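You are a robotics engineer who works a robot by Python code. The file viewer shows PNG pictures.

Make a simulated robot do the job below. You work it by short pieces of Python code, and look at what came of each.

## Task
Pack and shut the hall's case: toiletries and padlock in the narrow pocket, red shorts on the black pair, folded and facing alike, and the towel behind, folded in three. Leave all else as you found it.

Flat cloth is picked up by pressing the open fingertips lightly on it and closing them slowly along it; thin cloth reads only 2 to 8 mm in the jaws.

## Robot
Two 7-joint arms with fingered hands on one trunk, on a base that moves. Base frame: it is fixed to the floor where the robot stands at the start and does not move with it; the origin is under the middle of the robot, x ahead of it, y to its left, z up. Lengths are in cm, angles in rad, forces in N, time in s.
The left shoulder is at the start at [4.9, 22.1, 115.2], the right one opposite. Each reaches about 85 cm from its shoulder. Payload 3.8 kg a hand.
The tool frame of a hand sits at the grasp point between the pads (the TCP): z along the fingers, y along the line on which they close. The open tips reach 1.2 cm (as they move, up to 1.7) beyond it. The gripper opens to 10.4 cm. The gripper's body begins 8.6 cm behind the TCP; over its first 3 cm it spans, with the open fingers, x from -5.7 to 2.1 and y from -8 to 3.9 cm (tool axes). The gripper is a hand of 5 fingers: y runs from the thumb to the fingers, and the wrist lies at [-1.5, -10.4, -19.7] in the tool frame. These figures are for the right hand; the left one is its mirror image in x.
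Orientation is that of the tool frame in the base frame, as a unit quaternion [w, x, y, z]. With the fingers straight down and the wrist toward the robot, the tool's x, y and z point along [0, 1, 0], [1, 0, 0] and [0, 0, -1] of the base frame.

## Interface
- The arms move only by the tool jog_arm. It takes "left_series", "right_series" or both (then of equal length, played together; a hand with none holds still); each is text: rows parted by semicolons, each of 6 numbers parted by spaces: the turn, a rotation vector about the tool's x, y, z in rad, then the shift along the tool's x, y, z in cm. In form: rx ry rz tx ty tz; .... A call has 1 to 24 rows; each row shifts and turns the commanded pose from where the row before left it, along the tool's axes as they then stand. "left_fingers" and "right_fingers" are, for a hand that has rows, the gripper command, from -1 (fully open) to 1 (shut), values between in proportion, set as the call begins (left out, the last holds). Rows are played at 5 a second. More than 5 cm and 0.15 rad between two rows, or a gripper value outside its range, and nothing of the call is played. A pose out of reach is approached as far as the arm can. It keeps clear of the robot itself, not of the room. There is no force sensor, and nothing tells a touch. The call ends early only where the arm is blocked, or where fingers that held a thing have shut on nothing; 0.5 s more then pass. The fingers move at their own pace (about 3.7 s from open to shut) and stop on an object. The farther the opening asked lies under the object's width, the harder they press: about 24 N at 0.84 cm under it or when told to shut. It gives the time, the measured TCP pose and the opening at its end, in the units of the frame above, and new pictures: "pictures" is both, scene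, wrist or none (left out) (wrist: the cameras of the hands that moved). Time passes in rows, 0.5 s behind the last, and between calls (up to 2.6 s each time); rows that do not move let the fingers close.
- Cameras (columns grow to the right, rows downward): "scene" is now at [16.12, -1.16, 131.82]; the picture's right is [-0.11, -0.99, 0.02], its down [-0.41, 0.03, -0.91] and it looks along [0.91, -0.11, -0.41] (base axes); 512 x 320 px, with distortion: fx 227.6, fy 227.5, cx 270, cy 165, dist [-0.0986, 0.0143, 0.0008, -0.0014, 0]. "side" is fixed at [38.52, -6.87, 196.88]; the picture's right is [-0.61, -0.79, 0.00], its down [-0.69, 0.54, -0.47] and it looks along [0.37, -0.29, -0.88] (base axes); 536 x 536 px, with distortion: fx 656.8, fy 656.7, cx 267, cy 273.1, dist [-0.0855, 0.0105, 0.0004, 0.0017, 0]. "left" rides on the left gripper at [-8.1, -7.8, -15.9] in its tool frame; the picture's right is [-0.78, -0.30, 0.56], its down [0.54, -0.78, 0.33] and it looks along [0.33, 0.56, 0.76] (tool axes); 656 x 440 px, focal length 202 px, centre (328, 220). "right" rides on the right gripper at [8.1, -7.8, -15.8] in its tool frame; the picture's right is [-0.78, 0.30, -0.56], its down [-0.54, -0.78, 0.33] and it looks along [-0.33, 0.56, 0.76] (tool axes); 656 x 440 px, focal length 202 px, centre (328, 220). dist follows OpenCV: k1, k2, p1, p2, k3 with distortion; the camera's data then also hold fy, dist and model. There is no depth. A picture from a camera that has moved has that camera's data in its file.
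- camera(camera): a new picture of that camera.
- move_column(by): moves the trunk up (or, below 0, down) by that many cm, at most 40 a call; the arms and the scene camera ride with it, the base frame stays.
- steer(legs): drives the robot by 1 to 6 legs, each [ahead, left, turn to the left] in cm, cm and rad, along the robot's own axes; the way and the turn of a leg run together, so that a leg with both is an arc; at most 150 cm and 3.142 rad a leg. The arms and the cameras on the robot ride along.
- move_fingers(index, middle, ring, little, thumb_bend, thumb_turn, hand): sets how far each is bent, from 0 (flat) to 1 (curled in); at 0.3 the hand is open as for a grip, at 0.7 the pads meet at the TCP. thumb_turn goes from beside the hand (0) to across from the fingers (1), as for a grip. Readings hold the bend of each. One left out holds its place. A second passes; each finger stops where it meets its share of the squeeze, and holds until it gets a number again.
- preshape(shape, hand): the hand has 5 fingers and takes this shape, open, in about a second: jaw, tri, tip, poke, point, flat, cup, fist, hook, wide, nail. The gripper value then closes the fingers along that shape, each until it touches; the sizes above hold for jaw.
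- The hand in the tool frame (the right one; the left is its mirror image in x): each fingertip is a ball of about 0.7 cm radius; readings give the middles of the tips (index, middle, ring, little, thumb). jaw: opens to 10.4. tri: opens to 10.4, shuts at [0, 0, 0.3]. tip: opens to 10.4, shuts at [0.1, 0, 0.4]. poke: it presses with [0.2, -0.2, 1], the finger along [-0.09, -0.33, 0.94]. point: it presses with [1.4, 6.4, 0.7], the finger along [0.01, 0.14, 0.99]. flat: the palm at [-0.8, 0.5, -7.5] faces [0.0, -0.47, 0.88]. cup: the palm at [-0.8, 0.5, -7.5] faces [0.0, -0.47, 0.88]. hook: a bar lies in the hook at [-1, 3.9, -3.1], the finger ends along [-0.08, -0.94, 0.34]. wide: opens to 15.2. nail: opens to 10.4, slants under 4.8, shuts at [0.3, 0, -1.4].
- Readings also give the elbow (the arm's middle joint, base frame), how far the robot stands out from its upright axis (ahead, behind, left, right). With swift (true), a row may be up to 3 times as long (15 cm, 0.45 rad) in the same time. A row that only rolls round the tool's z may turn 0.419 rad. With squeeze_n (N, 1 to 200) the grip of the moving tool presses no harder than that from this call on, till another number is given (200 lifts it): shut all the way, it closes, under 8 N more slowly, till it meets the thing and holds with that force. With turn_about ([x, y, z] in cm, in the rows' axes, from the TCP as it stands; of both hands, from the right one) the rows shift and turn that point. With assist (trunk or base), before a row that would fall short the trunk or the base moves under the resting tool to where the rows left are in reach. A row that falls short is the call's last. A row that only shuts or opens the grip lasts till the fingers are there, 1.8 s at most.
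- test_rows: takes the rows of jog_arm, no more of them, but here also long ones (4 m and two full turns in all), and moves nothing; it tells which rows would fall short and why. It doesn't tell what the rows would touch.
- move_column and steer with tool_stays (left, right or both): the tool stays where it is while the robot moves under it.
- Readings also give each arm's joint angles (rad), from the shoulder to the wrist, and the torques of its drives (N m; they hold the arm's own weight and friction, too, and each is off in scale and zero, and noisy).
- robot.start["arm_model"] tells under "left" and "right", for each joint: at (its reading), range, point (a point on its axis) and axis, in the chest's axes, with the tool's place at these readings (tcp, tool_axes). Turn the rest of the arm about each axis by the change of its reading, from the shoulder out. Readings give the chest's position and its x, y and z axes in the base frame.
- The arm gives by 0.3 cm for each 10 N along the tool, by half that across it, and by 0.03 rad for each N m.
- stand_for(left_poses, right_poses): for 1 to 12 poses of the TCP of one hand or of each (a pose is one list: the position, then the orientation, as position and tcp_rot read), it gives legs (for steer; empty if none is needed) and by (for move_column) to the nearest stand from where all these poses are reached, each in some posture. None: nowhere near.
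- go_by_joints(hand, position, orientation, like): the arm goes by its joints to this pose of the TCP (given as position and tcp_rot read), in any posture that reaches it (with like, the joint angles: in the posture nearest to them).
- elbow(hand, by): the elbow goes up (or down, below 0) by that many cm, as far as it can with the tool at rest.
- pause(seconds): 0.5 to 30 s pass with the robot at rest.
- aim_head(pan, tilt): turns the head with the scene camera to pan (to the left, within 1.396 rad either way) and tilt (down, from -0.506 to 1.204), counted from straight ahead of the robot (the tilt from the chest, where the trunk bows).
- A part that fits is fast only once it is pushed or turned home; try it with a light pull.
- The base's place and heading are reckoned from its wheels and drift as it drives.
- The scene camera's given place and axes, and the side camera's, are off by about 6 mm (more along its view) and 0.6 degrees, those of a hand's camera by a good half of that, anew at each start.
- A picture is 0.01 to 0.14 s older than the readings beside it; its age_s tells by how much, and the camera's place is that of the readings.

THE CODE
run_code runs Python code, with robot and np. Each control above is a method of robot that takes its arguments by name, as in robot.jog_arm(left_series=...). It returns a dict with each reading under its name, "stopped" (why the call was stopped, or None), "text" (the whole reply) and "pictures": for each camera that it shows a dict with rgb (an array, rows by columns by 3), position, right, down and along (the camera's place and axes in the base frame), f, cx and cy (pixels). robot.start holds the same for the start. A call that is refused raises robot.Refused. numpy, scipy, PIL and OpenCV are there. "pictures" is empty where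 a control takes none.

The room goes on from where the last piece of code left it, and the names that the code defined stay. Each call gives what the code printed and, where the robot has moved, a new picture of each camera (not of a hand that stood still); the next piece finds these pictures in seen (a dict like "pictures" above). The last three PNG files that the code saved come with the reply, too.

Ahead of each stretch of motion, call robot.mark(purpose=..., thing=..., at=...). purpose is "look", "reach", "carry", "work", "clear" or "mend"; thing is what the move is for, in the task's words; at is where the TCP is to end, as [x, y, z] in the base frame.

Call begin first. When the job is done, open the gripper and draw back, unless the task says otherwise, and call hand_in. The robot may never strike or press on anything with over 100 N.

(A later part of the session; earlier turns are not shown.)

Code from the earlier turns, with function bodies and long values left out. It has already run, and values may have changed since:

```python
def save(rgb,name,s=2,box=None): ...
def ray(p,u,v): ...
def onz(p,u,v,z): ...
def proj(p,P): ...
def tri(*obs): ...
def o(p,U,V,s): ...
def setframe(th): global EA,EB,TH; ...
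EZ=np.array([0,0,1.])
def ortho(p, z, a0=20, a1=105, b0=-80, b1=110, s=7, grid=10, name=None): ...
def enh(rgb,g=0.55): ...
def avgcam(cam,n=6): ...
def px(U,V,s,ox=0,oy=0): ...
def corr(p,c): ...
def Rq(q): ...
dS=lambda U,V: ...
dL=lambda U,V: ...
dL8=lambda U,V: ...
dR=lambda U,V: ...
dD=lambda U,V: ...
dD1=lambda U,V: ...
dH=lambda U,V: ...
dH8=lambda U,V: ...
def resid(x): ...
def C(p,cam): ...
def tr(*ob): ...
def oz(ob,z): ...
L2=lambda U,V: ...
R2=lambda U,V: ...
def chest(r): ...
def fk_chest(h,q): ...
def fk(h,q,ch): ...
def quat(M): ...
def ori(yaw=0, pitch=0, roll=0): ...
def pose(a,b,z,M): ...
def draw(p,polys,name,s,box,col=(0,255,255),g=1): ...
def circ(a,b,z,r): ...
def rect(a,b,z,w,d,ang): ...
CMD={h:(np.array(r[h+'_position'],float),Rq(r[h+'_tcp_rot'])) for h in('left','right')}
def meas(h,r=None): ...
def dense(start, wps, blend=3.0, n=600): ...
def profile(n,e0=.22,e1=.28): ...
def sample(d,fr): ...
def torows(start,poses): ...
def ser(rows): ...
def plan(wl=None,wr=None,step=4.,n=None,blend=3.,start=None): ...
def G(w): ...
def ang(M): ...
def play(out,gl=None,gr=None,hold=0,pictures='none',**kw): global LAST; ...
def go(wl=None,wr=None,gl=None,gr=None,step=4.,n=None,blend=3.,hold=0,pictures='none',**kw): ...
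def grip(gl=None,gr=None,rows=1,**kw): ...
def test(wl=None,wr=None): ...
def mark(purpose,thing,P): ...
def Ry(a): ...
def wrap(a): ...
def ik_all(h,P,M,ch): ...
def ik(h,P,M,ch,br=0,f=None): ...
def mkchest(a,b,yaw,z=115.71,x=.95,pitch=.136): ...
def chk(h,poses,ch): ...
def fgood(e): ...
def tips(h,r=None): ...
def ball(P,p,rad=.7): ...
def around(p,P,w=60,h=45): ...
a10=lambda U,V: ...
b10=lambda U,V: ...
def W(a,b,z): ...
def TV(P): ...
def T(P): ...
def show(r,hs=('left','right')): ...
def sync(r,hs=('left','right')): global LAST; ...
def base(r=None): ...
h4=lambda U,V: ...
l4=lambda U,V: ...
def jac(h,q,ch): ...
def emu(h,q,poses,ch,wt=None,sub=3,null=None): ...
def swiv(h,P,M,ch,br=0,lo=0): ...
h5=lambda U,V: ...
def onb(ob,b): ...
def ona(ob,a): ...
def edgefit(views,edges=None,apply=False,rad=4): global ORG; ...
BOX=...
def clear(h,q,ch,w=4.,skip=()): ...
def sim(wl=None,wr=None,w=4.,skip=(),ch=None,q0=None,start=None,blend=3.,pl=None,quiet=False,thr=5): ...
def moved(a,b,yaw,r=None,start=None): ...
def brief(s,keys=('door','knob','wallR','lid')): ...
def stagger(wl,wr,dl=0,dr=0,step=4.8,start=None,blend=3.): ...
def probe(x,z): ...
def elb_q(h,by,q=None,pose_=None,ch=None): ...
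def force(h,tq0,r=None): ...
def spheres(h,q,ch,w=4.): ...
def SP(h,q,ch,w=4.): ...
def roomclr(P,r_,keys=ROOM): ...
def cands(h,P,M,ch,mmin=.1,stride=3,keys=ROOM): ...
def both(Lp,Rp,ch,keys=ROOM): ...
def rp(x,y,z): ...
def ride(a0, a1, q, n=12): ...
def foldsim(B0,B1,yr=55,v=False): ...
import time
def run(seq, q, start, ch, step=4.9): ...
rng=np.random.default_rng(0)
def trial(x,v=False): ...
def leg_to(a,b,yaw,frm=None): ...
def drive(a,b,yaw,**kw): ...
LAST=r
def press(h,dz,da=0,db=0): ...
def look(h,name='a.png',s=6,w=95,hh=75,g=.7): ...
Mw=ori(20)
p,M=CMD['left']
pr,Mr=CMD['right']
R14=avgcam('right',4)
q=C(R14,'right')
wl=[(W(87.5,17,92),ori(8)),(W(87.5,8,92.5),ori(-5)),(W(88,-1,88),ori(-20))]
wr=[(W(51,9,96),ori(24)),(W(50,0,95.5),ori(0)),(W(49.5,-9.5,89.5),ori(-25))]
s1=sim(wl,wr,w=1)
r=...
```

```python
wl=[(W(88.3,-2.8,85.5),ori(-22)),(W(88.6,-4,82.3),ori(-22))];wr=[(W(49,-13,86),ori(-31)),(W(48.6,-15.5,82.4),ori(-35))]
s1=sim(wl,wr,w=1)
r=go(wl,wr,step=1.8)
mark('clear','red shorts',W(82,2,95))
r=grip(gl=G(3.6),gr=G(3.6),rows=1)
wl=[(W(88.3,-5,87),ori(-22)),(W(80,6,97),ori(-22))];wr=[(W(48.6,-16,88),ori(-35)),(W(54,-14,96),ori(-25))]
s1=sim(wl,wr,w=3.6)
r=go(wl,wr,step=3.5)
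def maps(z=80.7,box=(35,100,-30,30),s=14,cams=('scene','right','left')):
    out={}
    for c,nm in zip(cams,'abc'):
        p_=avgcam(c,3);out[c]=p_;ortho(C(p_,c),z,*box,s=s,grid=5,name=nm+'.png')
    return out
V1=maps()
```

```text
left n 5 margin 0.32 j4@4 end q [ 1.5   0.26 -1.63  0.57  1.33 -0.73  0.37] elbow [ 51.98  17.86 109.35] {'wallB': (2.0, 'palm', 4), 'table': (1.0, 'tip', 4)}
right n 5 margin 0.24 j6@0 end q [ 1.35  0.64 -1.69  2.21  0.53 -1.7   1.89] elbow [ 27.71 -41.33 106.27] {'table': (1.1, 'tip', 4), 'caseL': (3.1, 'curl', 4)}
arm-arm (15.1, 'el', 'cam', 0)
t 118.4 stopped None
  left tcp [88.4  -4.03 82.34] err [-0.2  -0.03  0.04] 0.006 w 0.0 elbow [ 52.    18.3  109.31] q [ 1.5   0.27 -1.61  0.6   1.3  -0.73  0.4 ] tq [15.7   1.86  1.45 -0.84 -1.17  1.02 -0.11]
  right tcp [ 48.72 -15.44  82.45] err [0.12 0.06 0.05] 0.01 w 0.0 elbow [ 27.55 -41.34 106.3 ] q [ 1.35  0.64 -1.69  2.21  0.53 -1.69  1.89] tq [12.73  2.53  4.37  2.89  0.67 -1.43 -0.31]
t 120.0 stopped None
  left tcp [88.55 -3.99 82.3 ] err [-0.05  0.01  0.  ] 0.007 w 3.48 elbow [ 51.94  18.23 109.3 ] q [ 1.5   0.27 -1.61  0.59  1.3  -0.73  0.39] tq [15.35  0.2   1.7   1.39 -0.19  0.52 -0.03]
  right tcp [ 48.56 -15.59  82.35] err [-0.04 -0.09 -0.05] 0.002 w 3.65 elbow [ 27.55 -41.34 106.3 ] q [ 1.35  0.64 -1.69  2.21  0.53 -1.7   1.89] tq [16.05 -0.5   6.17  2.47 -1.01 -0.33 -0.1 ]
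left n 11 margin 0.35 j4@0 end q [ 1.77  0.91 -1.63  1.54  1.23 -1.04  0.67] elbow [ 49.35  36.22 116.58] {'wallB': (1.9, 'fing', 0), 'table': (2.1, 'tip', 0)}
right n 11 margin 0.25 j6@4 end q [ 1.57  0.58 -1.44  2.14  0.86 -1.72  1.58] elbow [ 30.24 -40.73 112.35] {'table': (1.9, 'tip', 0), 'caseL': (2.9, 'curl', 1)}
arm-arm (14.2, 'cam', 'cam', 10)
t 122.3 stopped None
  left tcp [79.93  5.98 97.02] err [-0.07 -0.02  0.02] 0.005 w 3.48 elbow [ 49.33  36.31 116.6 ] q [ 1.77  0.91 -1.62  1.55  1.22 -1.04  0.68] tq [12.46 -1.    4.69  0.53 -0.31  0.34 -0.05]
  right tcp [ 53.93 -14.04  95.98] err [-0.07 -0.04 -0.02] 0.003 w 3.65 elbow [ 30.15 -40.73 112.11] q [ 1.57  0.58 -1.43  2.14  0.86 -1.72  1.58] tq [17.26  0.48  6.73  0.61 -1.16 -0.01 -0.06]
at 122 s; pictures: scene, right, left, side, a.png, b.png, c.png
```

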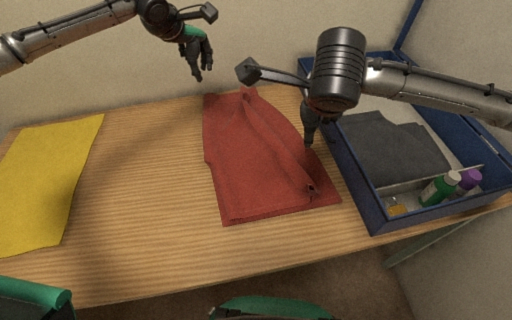

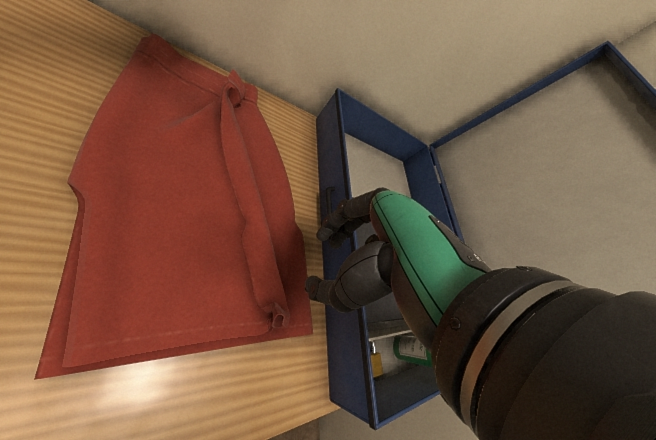

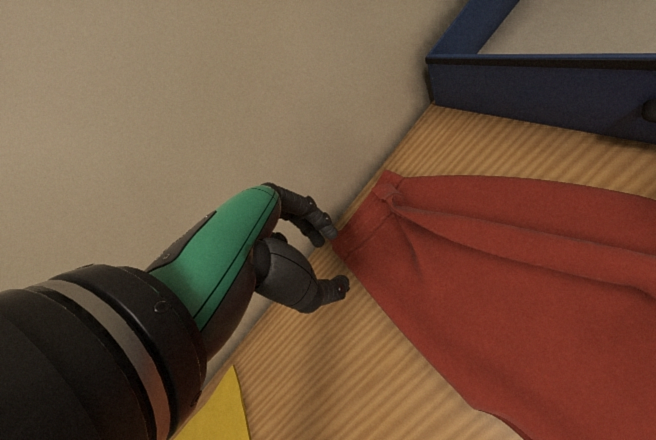

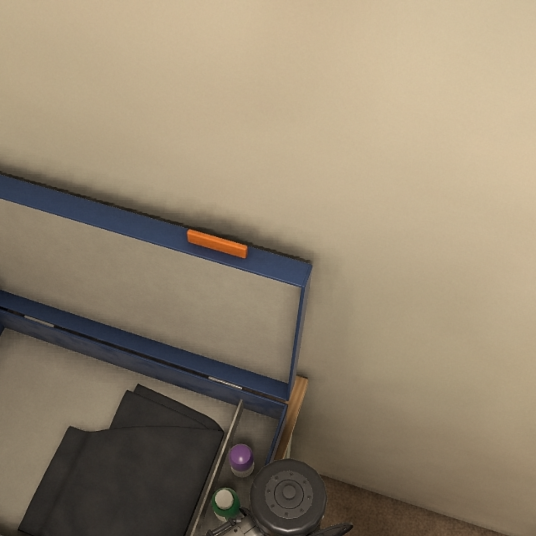

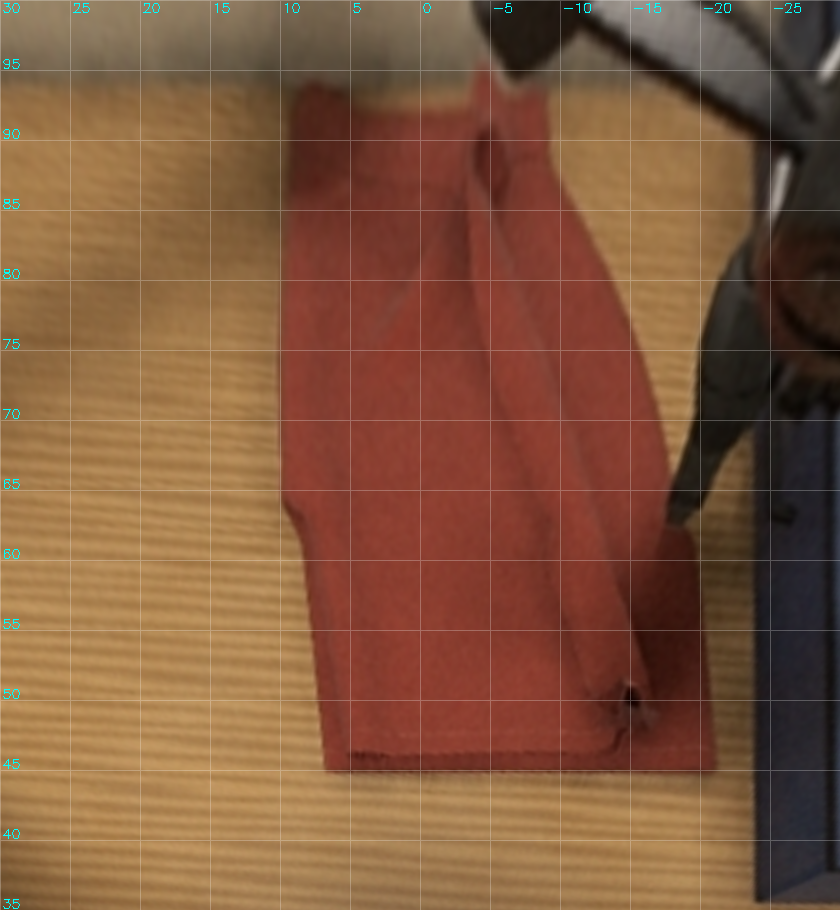

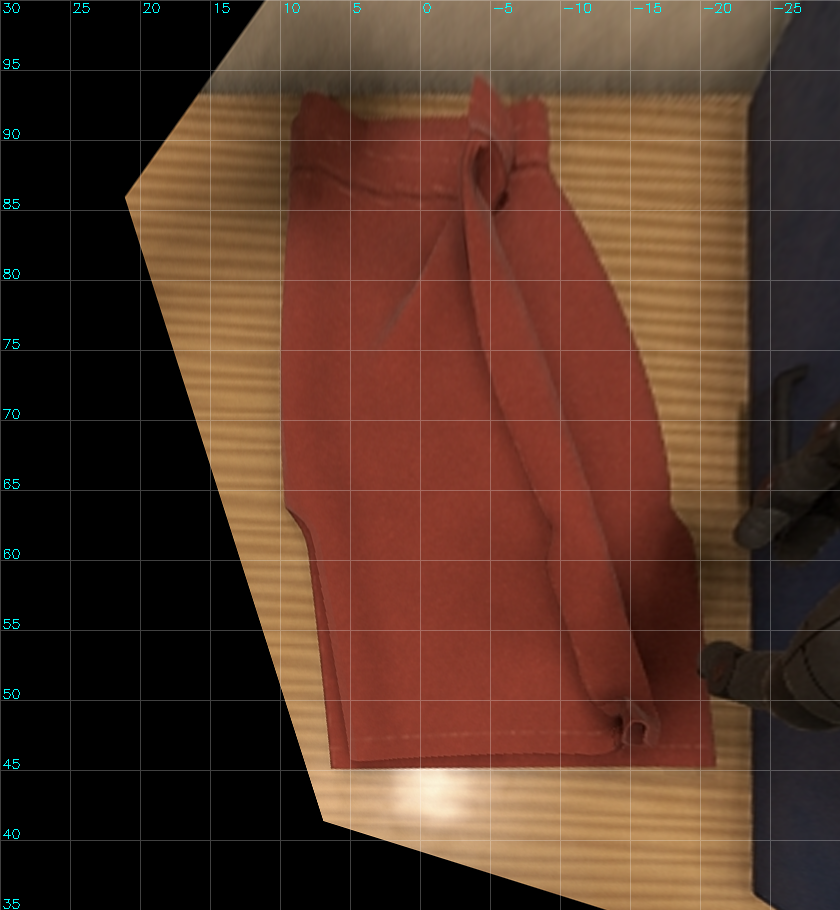

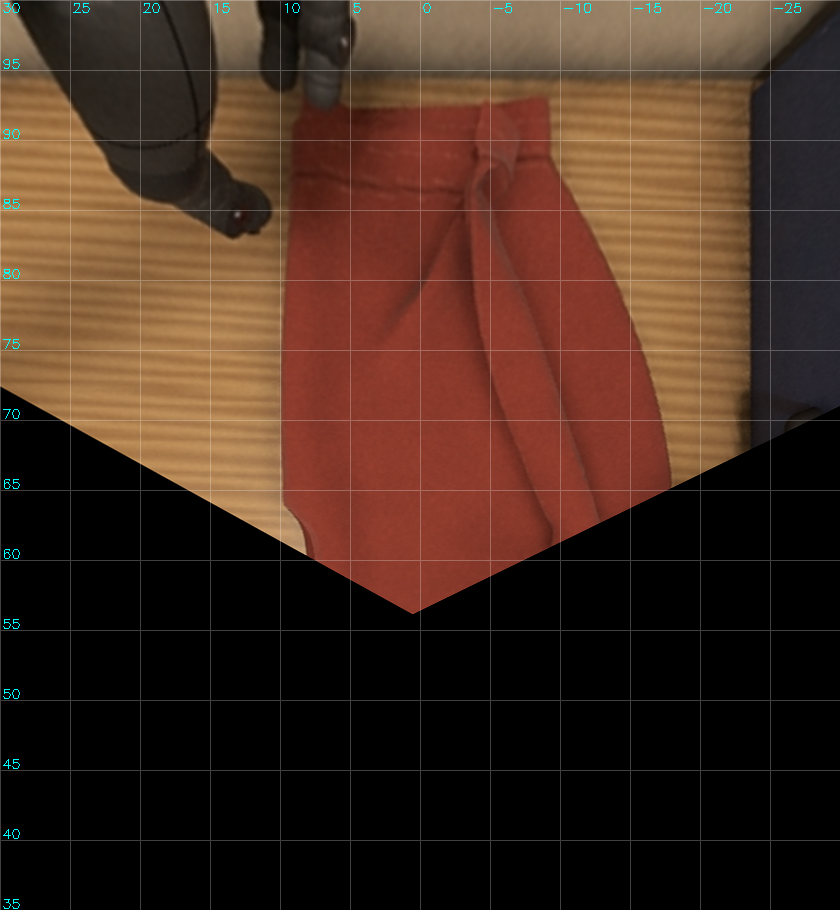

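```python
save(enh(V1['right']['rgb'],.7),'a.png',4,(130,40,340,350));save(enh(V1['left']['rgb'],.7),'b.png',5,(350,150,620,330))
sv=lambda U,V:('scene',V1['scene'],(U,V))
save(enh(V1['scene']['rgb'],.7),'c.png',7,(195,75,355,235))
```

```text
at 122 s; pictures: a.png, b.png, c.png
```

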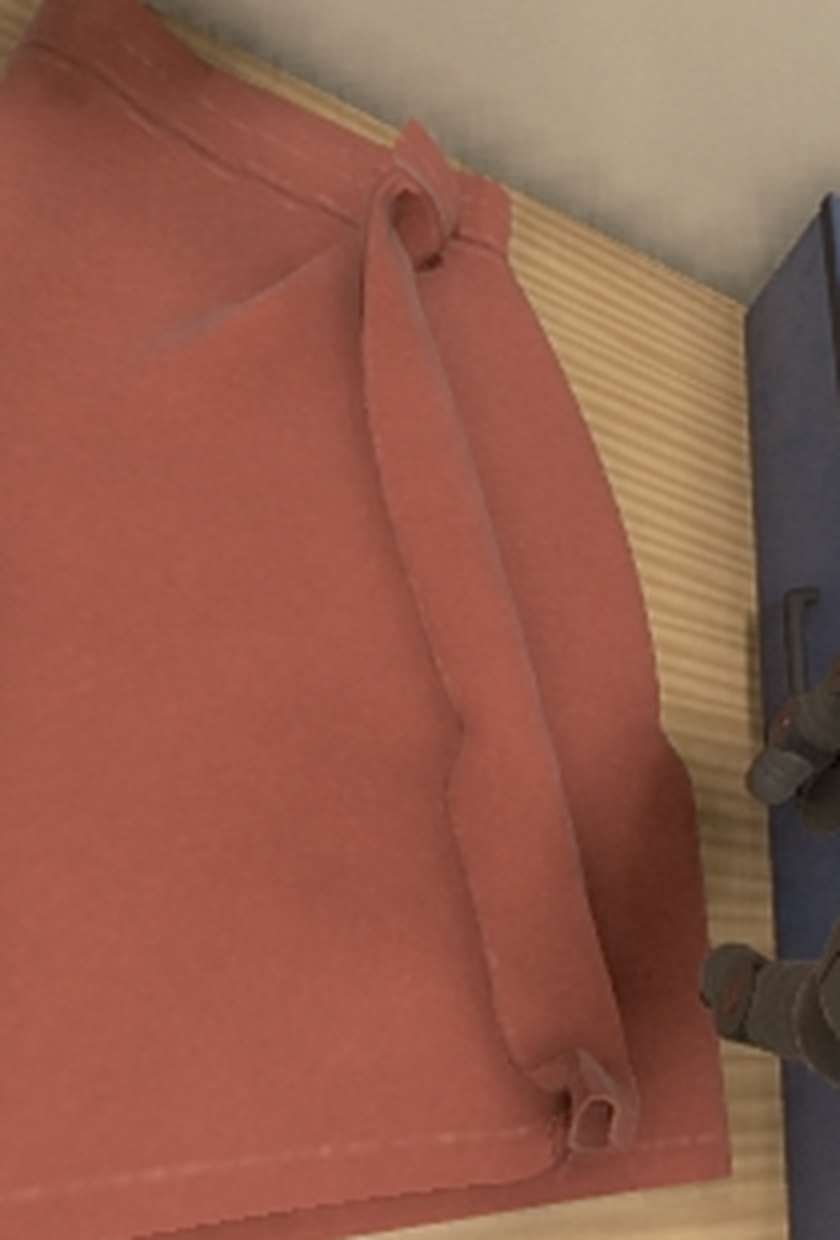

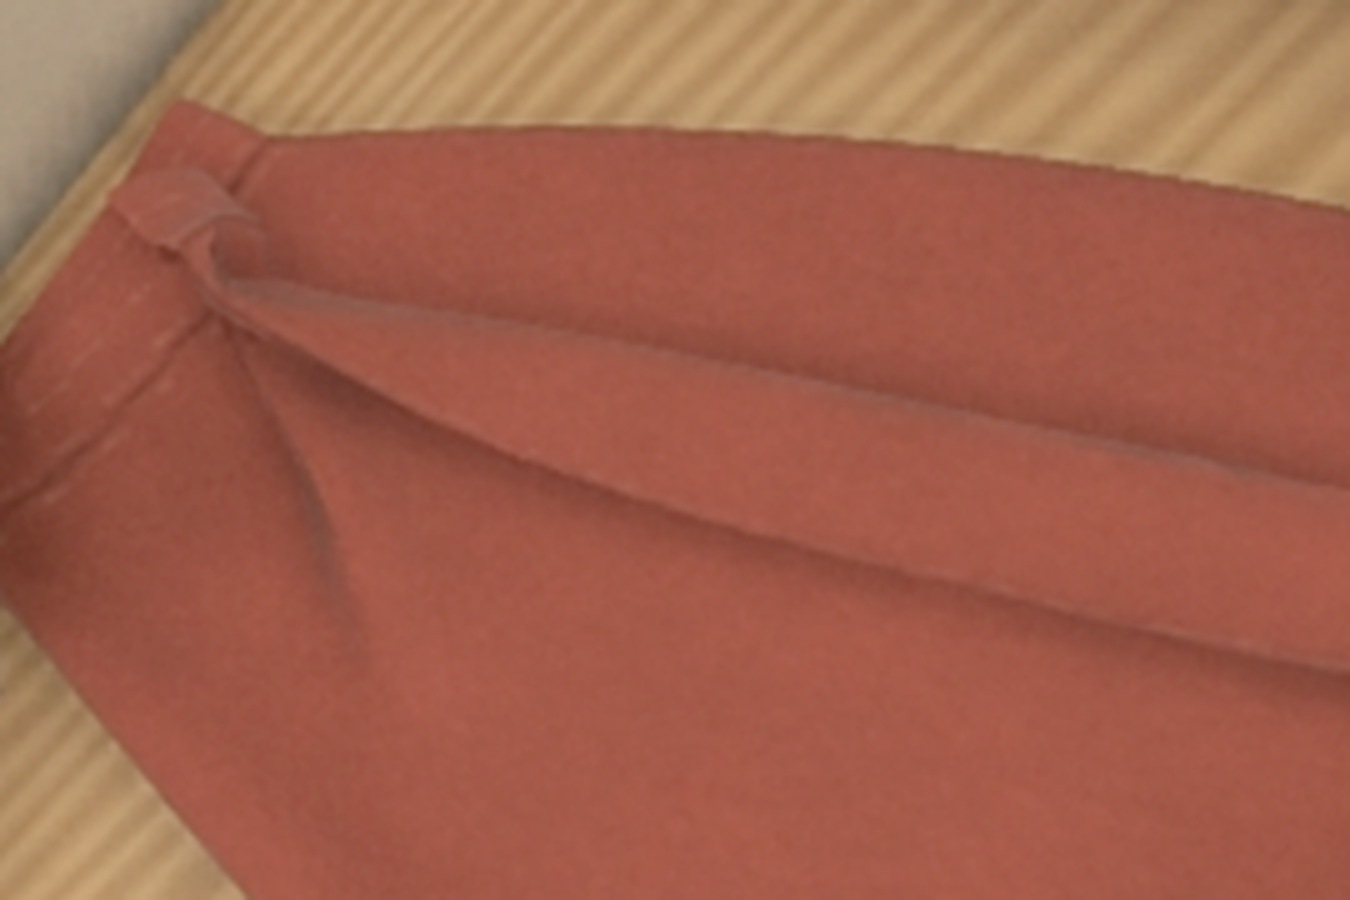

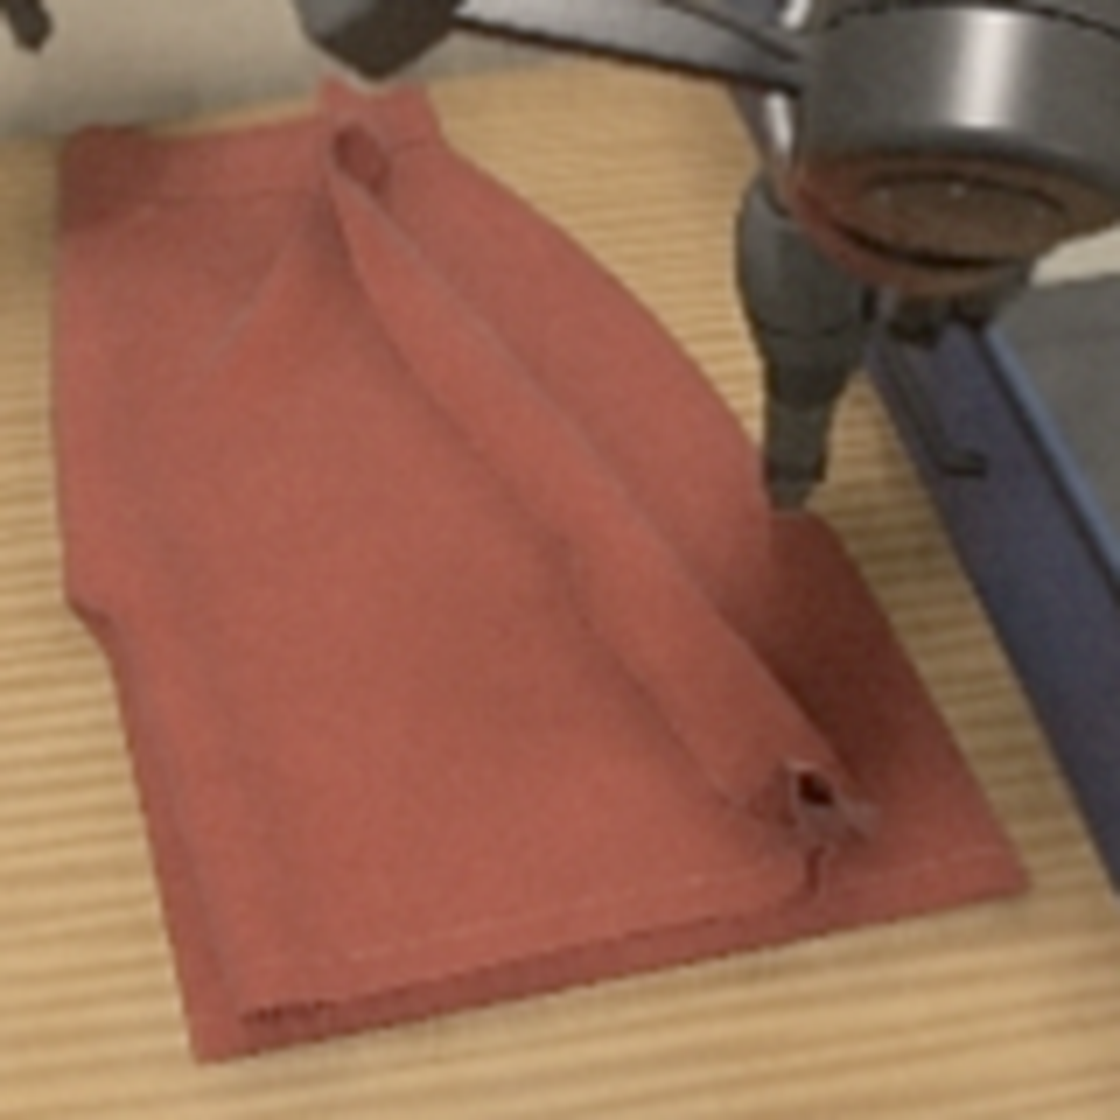

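```python
r_=lambda U,V:('right',V1['right'],px(U,V,4,130,40));l_=lambda U,V:('left',V1['left'],px(U,V,5,350,150));s_=lambda U,V:('scene',V1['scene'],px(U,V,7,195,75))
print('notch',tr(r_(463,732),s_(572,552))[:2]);print('waist tip',tr(r_(411,118),l_(110,198),s_(325,78))[:2]);print('under waist corner',tr(r_(508,186),l_(186,100),s_(425,87))[:2])
print('hem tip',tr(r_(580,1050),s_(788,765))[:2]);print('under hem corner',tr(r_(731,1175),s_(1027,884))[:2])
for z in(80.6,81.2,81.8,82.4):
    print(z,[oz(r_(*p),z)[:2] for p in[(365,400),(405,560)]],[oz(l_(*p),z)[:2] for p in[(500,452),(700,517),(900,570),(1100,625)]])
```

```text
notch (array([61.96, -9.34, 81.12]), [0.02, 0.02])
waist tip (array([90.16, -3.96, 83.97]), [0.14, 0.02, 0.12])
under waist corner (array([91.97, -8.86, 81.58]), [0.12, 0.02, 0.1])
hem tip (array([ 50.16, -13.97,  82.78]), [0.01, 0.01])
under hem corner (array([ 45.2 , -21.23,  80.42]), [0.06, 0.06])
80.6 [array([76.46, -4.17]), array([69.23, -6.55])] [array([76.56, -4.21]), array([72.12, -5.46]), array([68.66, -6.72]), array([65.75, -7.73])]
81.2 [array([75.96, -4.15]), array([68.87, -6.49])] [array([76.43, -4.11]), array([72.07, -5.34]), array([68.67, -6.57]), array([65.82, -7.56])]
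81.8 [array([75.47, -4.13]), array([68.51, -6.42])] [array([76.3, -4. ]), array([72.02, -5.21]), array([68.69, -6.42]), array([65.89, -7.39])]
82.4 [array([74.97, -4.11]), array([68.15, -6.36])] [array([76.16, -3.9 ]), array([71.97, -5.09]), array([68.7 , -6.27]), array([65.96, -7.23])]
at 122 s; pictures: none, as the robot has not moved
```

```python
BOX['handle']=((58,-24.3,84),(71,-22,86))
TIPS={'right':np.array([[.86,5.81,.28],[-.87,5.86,.45],[-.03,-5.82,.15]]),'left':np.array([[-.86,5.81,.28],[.87,5.86,.45],[.03,-5.82,.15]])}
def level(h,yaw,roll,tp=None):
    tp=TIPS[h] if tp is None else tp
    ps=np.arange(-12,12,.1);d=[abs((tp@ori(yaw,p,roll).T)[:2,2].min()-(tp@ori(yaw,p,roll).T)[2,2]+.05) for p in ps];p=ps[int(np.argmin(d))]
    M=ori(yaw,p,roll);return M,-(tp@M.T)[:,2].min(),p
Ms,dz,p=level('right',16,-12);print(dz,p)
P0=W(56,-7.6,81.2+dz);print(T(P0+TIPS['right']@Ms.T))
wr=[(P0+EZ*5,Ms),(P0+EZ*.7,Ms)]
s1=sim(None,wr+[(P0,Ms),(P0+EA*2.6-EB*9.5,Ms)],w=10)
if s1['aa'][0]>2 and s1['info']['right'][0]>.05:
    mark('mend','red shorts (curled edge)',P0+EA*2.6-EB*9.5)
    r=go(None,wr,gr=-1,step=2.2,n=12)
    print(T(tips('right'))[[0,1,4]])
    r=press('right',-.7)
    R16=look('right',s=4,w=150,hh=115)
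```

```text
0.3207554572537268 1.2999999999999527
[[61.38 -5.24 81.2 ]
 [61.9  -6.89 81.39]
 [50.43 -9.26 81.25]]
right n 17 margin 0.31 j6@0 end q [ 1.48  0.68 -1.76  1.93  0.61 -1.01  0.92] elbow [ 27.6  -42.45 109.44] {'table': (0.1, 'tip', 16), 'caseL': (3.4, 'curl', 16), 'handle': (1.6, 'curl', 16)}
arm-arm (14.4, 'cam', 'cam', 0)
t 125.4 stopped None
  right tcp [55.92 -7.64 82.15] err [-0.08 -0.04 -0.07] 0.007 w 9.46 elbow [ 31.91 -37.79 107.91] q [ 1.45  0.46 -1.74  1.97  0.55 -1.23  1.09] tq [18.15 -0.12  7.12  1.88 -1.06  0.13 -0.06]
[[61.33 -5.26 81.88]
 [61.91 -6.91 82.08]
 [50.23 -9.28 81.97]]
t 126.3 stopped None
  right tcp [55.96 -7.61 81.52] err [-0.04 -0.01 -0.  ] 0.007 w 9.46 elbow [ 31.98 -37.71 107.91] q [ 1.45  0.45 -1.76  1.96  0.54 -1.21  1.1 ] tq [17.78 -1.08  6.95  1.55 -1.16  0.09 -0.05]
dF [-2.12 -1.92  2.27] de [0.04 0.04 0.07]
at 128 s; pictures: scene, right, side, a.png
```

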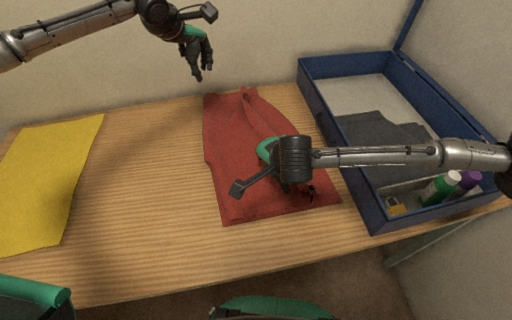

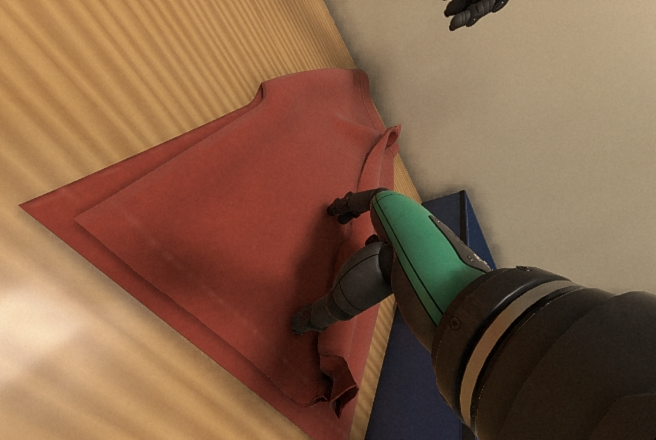

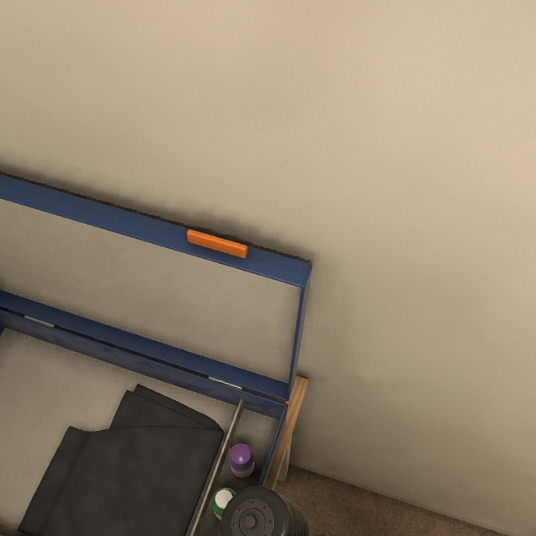

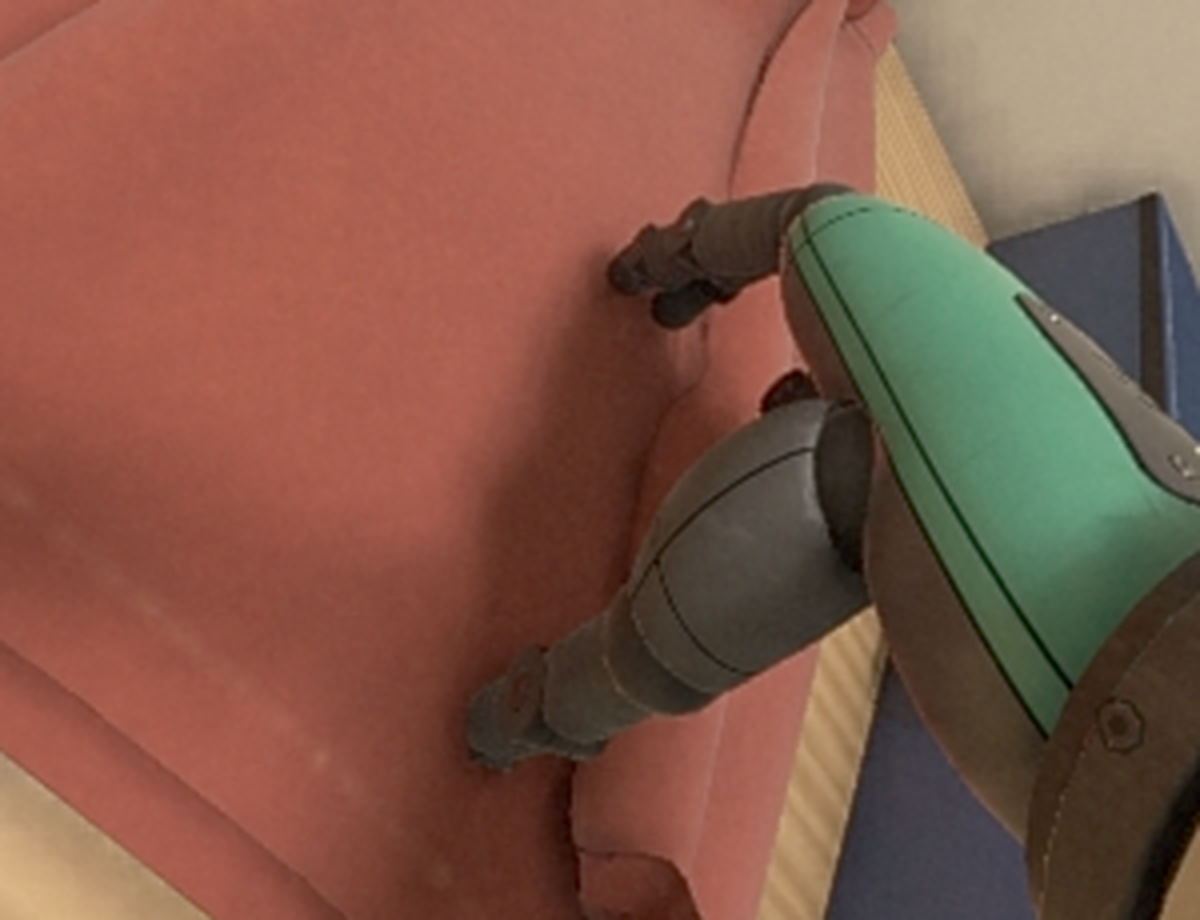

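```python
p,M=CMD['right'];dirn=EA*.27-EB*.963
r=go(None,[(p+EZ*.12+dirn*1,M),(p+EZ*.15+dirn*6,M)],step=1.3,blend=.5)
R17=avgcam('right',2);save(enh(R17['rgb'],.7),'a.png',3,(120,60,460,440));ortho(C(R17,'right'),80.7,35,100,-30,30,s=14,grid=5,name='b.png');
```

```text
t 131.2 stopped None
  right tcp [ 57.62 -13.44  81.68] err [-0.   -0.07  0.01] 0.007 w 9.46 elbow [ 29.19 -40.88 108.79] q [ 1.47  0.6  -1.75  1.96  0.58 -1.09  0.99] tq [18.54  0.16  7.18  1.6  -0.86  0.19 -0.12]
at 133 s; pictures: scene, right, side, a.png, b.png
```

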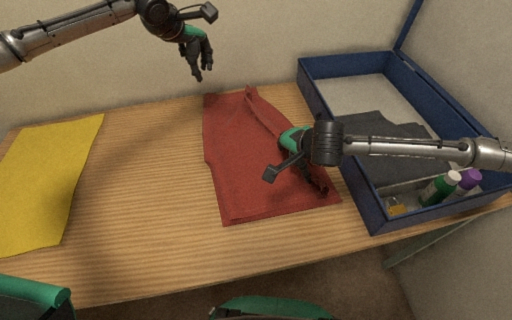

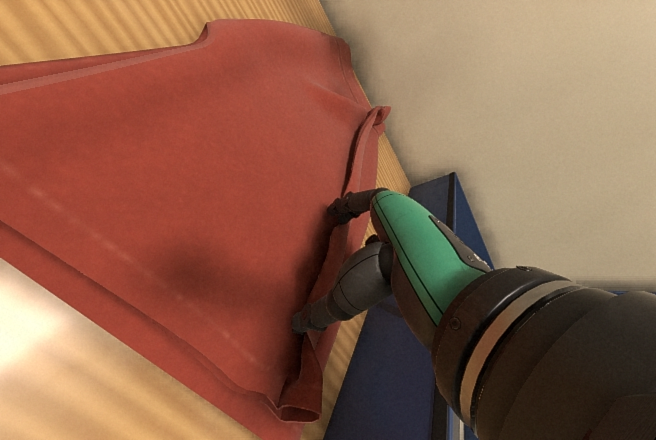

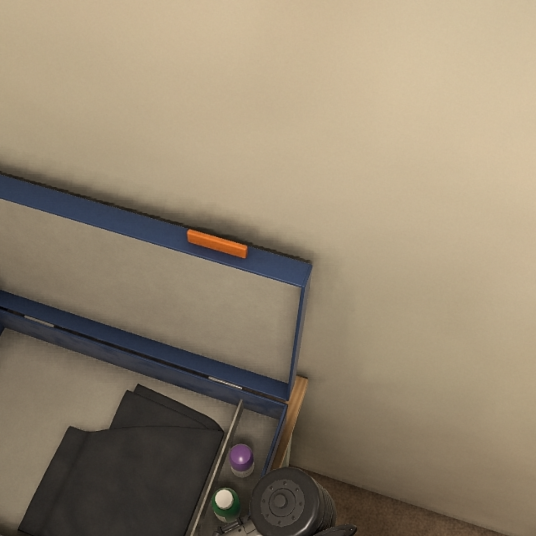

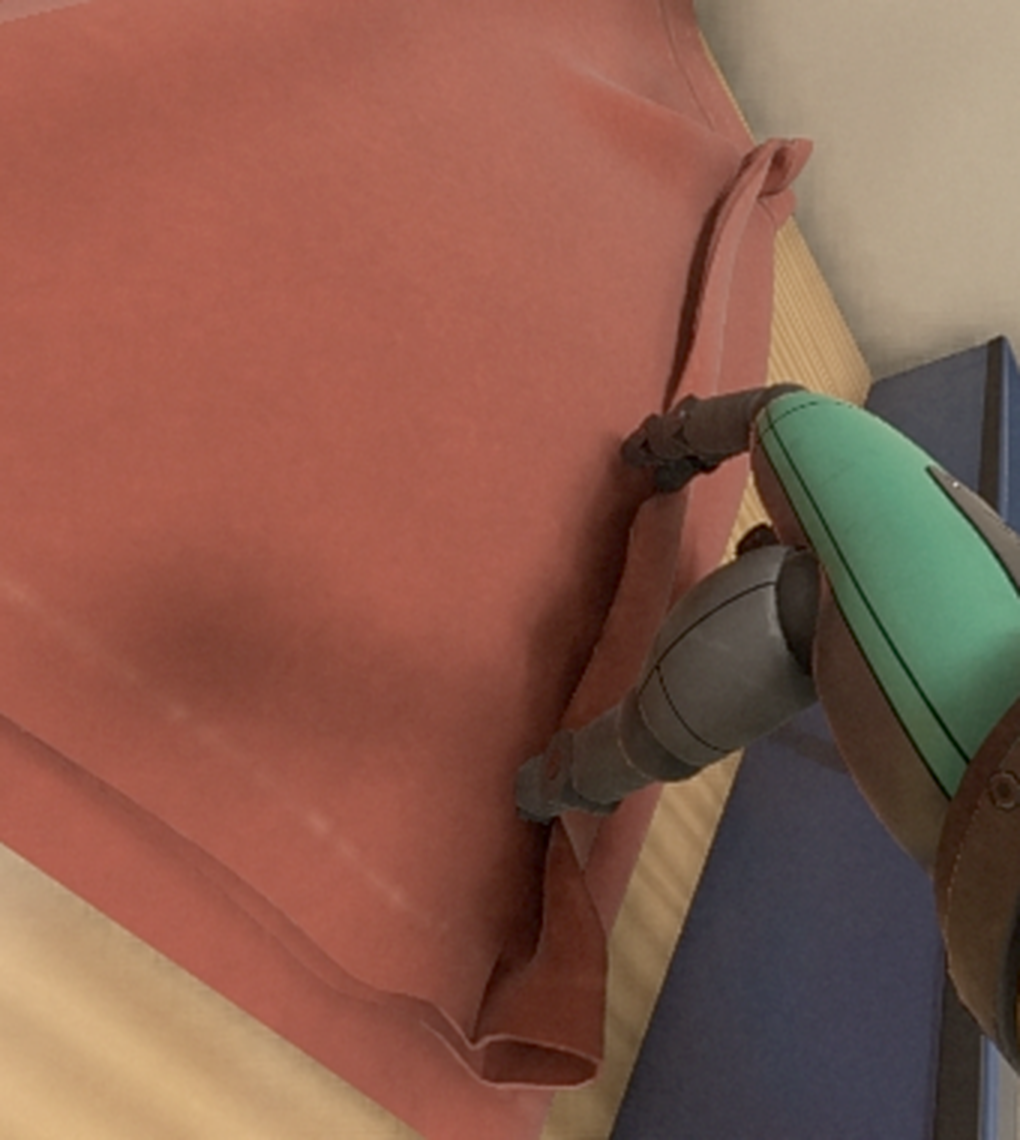

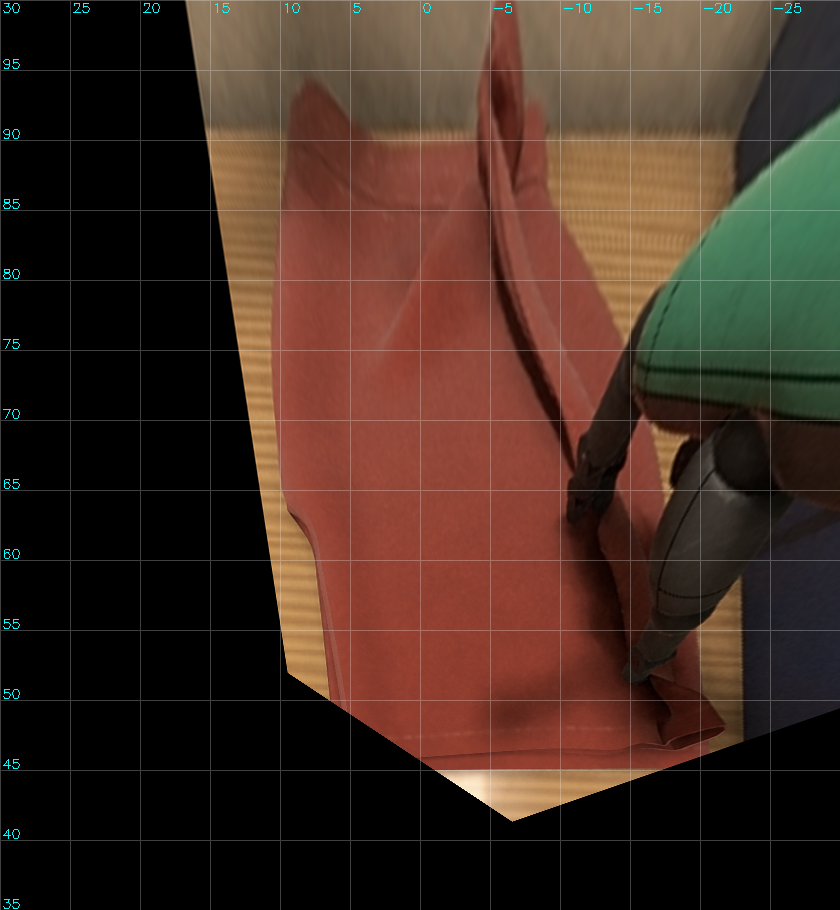

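```python
p,M=CMD['right']
wr=[(p+dirn*4.6,M),(p+dirn*5.2+EZ*3,M),(p+dirn*3+EZ*11+EA*3,ori(5,0,-5))]
s1=sim(None,wr,w=10,blend=1)
r=go(None,wr,step=1.8,blend=1)
V2=maps()
```

```text
right n 8 margin 0.56 j4@3 end q [ 1.65  0.63 -1.59  1.89  0.94 -1.19  0.95] elbow [ 29.34 -41.72 113.87] {'table': (0.2, 'tip', 0), 'caseL': (2.4, 'curl', 2), 'handle': (2.0, 'curl', 2)}
arm-arm (14.1, 'cam', 'cam', 7)
t 137.4 stopped None
  right tcp [ 61.41 -16.32  92.63] err [-0.02 -0.06 -0.04] 0.004 w 9.46 elbow [ 29.31 -41.8  113.9 ] q [ 1.65  0.64 -1.59  1.89  0.94 -1.19  0.95] tq [19.86 -0.57  7.59  0.2  -0.94  0.26 -0.06]
at 143 s; pictures: scene, right, side, a.png, b.png, c.png
```

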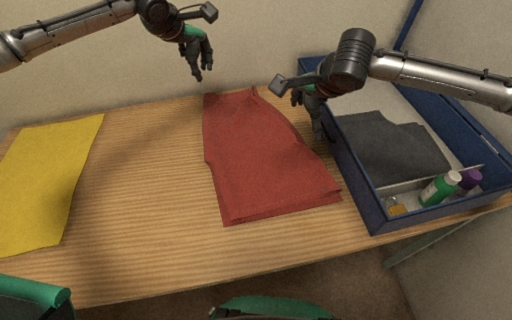

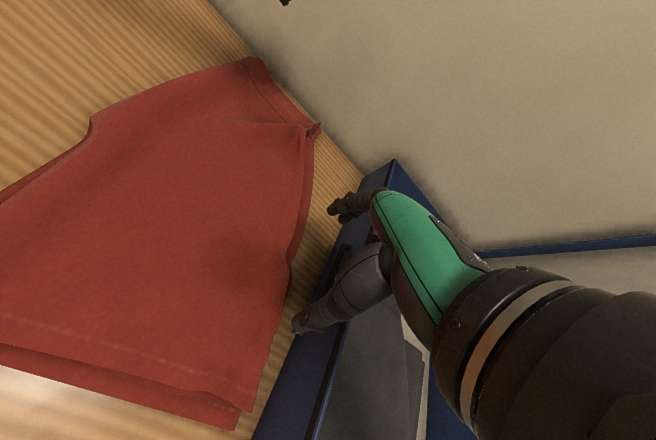

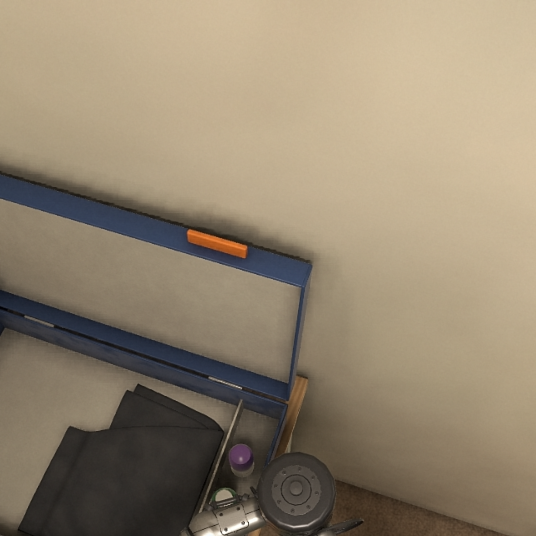

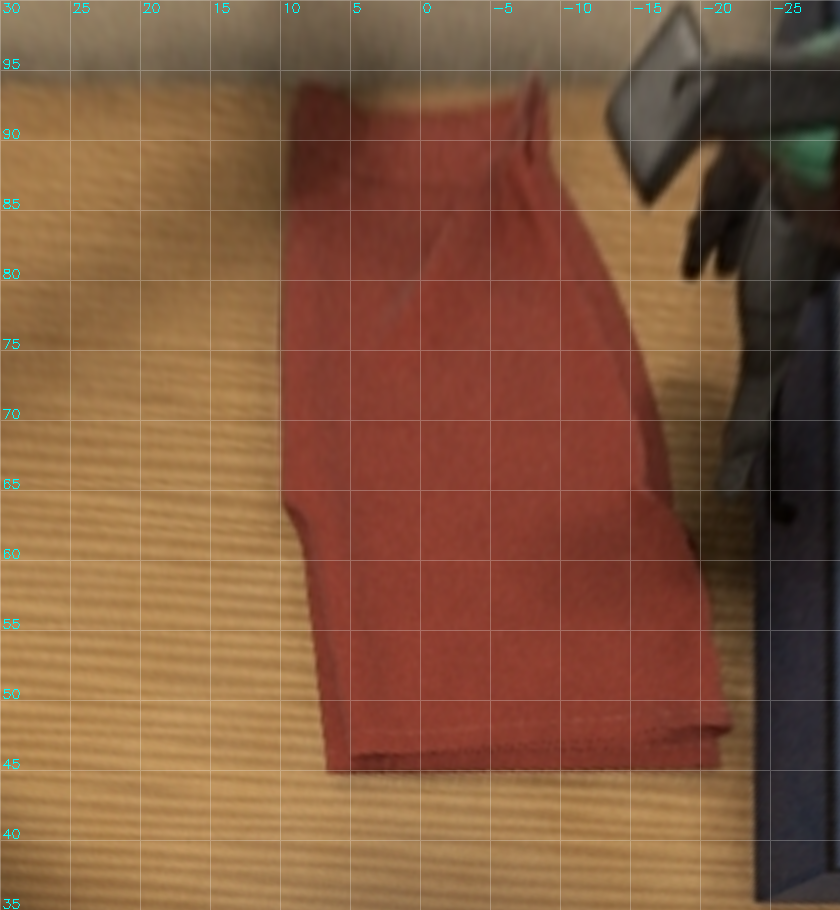

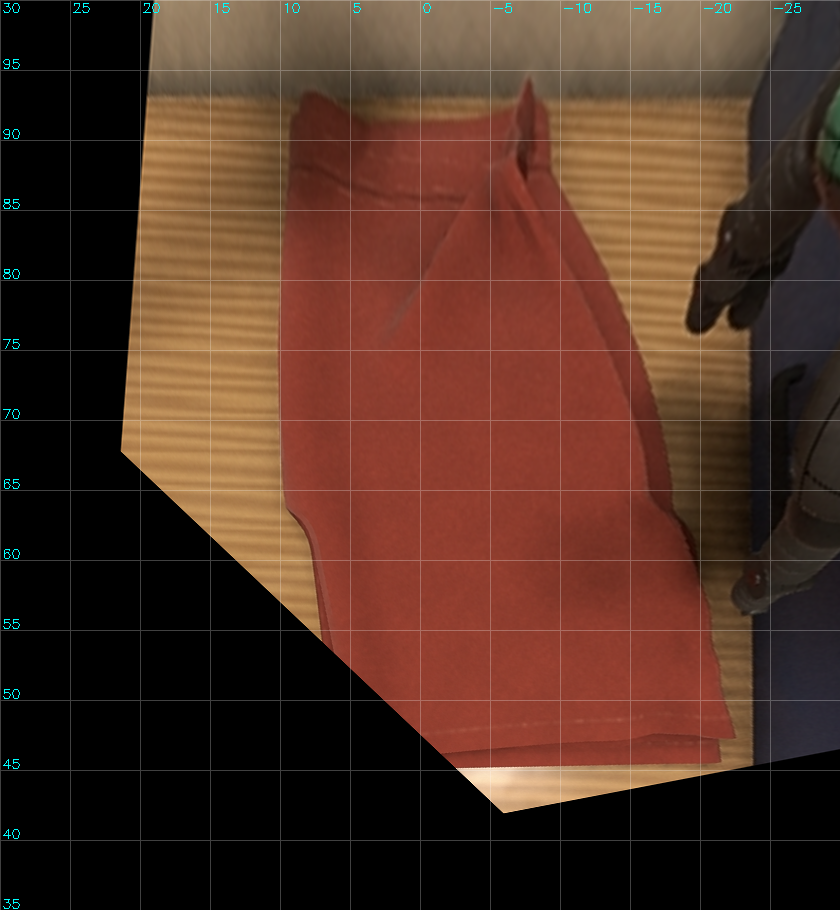

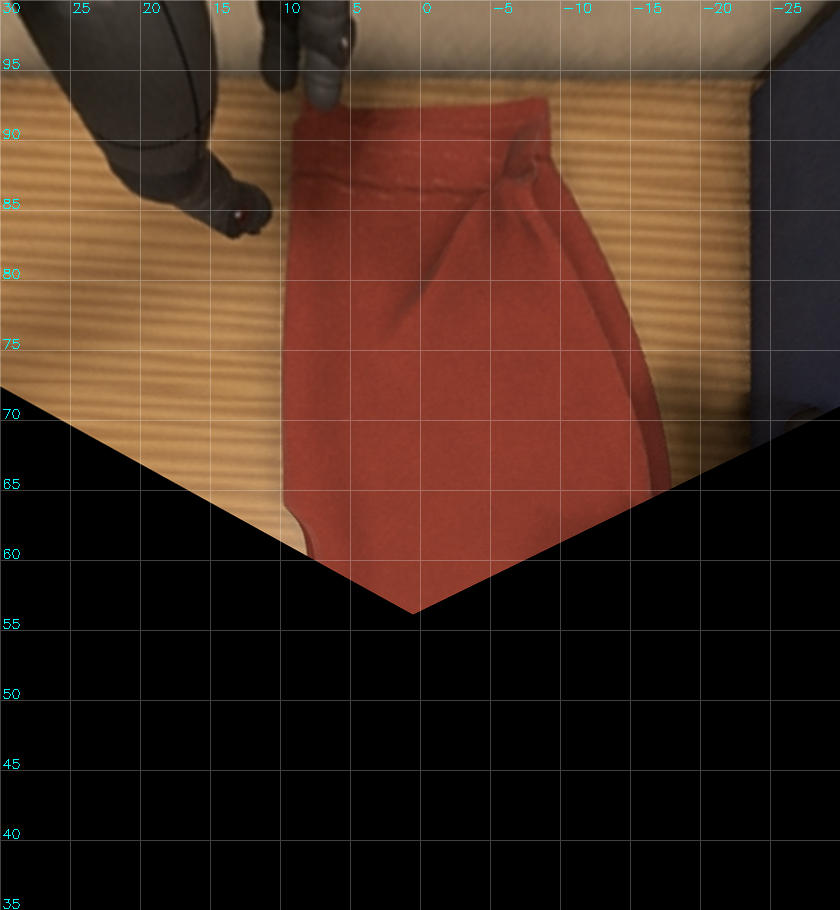

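```python
QN={h:np.array(LAST[h+'_joint angles']) for h in('left','right')}
BL,BR=4.6,-13.6;DB=-36.1
def trial3(x,v=False):
    yl,yr,rl,a1,b1,y1,yl2,yr2,pt,at,er=x
    ch=chest(LAST);b0=base()
    seq=[([(W(66,BL+2,90),ori(yl)),(W(65.2,BL,81.3),ori(yl))],[(W(65.2,BR,88),ori(yr)),(W(65.2,BR,81.3),ori(yr))]),
         ([(W(65.2,BL,100),ori(yl,10,rl)),(W(65.2,BL,119),ori(yl,pt,rl))],[(W(65.2,BR,100),ori(yr,10)),(W(65.2,BR,119),ori(yr,pt))])]
    q,s,mg,rc,aa,w1=run(seq,dict(QN),dict(CMD),ch)
    ch1,s=moved(a1,b1,y1,start=s)
    if er<-1.5: q['right']=elb_q('right',er,q['right'],s['right'],ch1)
    L_=lambda a,z,p:(W(a,BL+DB,z),ori(yl2,p));R_=lambda a,z,p:(W(a,BR+DB,z),ori(yr2,p))
    wp=[(at,119,pt),(at,108,pt),(60,93,pt/2),(49.5,83.3,0)]
    q,s,mg2,rc2,aa2,w2=run([([L_(*w) for w in wp],[R_(*w) for w in wp])],q,s,ch1)
    if v: print(mg,rc,aa,mg2,rc2,aa2,{h:T(fk(h,q[h],ch1)[2][3]) for h in q})
    mg=min(mg,mg2);rc=min(rc,rc2);aa=min(aa,aa2)
    pen=.02*(abs(yl)+abs(yr)+abs(yl2-yl)+abs(yr2-yr))+.1*(76-at)
    return round(min(mg*22,rc,aa*1.6,5)-pen,2),round(mg,2),round(rc,1),round(aa,1),w1,w2
lo=np.array([-30,-10,-15,6,-22,-35,-40,-25,10,71,-15]);hi=np.array([0,25,0,18,-4,-10,0,15,35,76,0])
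t0=time.time();x=np.array([-22,8,-5,13,-12,-22,-28,0,25,74,0.]);best=(trial3(x,True),x);print(best);n=0
while time.time()-t0<110:
    y=np.clip(best[1]+(hi-lo)*rng.normal(size=len(x))*.18*(rng.random(len(x))<.4),lo,hi);t=trial3(y);n+=1
    if t[0]>=best[0][0]: best=(t,y)
print(n,best);trial3(best[1],True)
```

```text
0.21933490302837733 1.3361586114575843 1.1044241310820482 0.3134002210078548 -0.39686216943197383 1.560912300928789 {'left': array([ 54.82,   3.65, 110.5 ]), 'right': array([  9.62, -63.3 , 111.5 ])}
((np.float64(-1.48), np.float64(0.22), np.float64(-0.4), np.float64(1.1), {'mg': (1, 'l', 4), 'rc': (1, 6), 'aa': (0, 6)}, {'mg': (0, 'l', 4), 'rc': (0, 16), 'aa': (0, 16)}), array([-22.,   8.,  -5.,  13., -12., -22., -28.,   0.,  25.,  74.,   0.]))
956 ((np.float64(1.54), np.float64(0.18), np.float64(2.2), np.float64(1.4), {'mg': (1, 'l', 4), 'rc': (1, 4), 'aa': (0, 6)}, {'mg': (0, 'r', 6), 'rc': (0, 15), 'aa': (0, 15)}), array([-25.24,   4.62,   0.  ,  17.44, -11.58, -29.13, -25.75,   4.22,
        10.  ,  76.  , -15.  ]))
0.25029518151148933 2.1521648105373608 1.379755134789737 0.18136136310894546 2.385423021070861 1.446659394921809 {'left': array([ 61.06,  -1.15, 111.57]), 'right': array([  8.33, -50.29,  91.66])}
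at 143 s; pictures: none, as the robot has not moved
```

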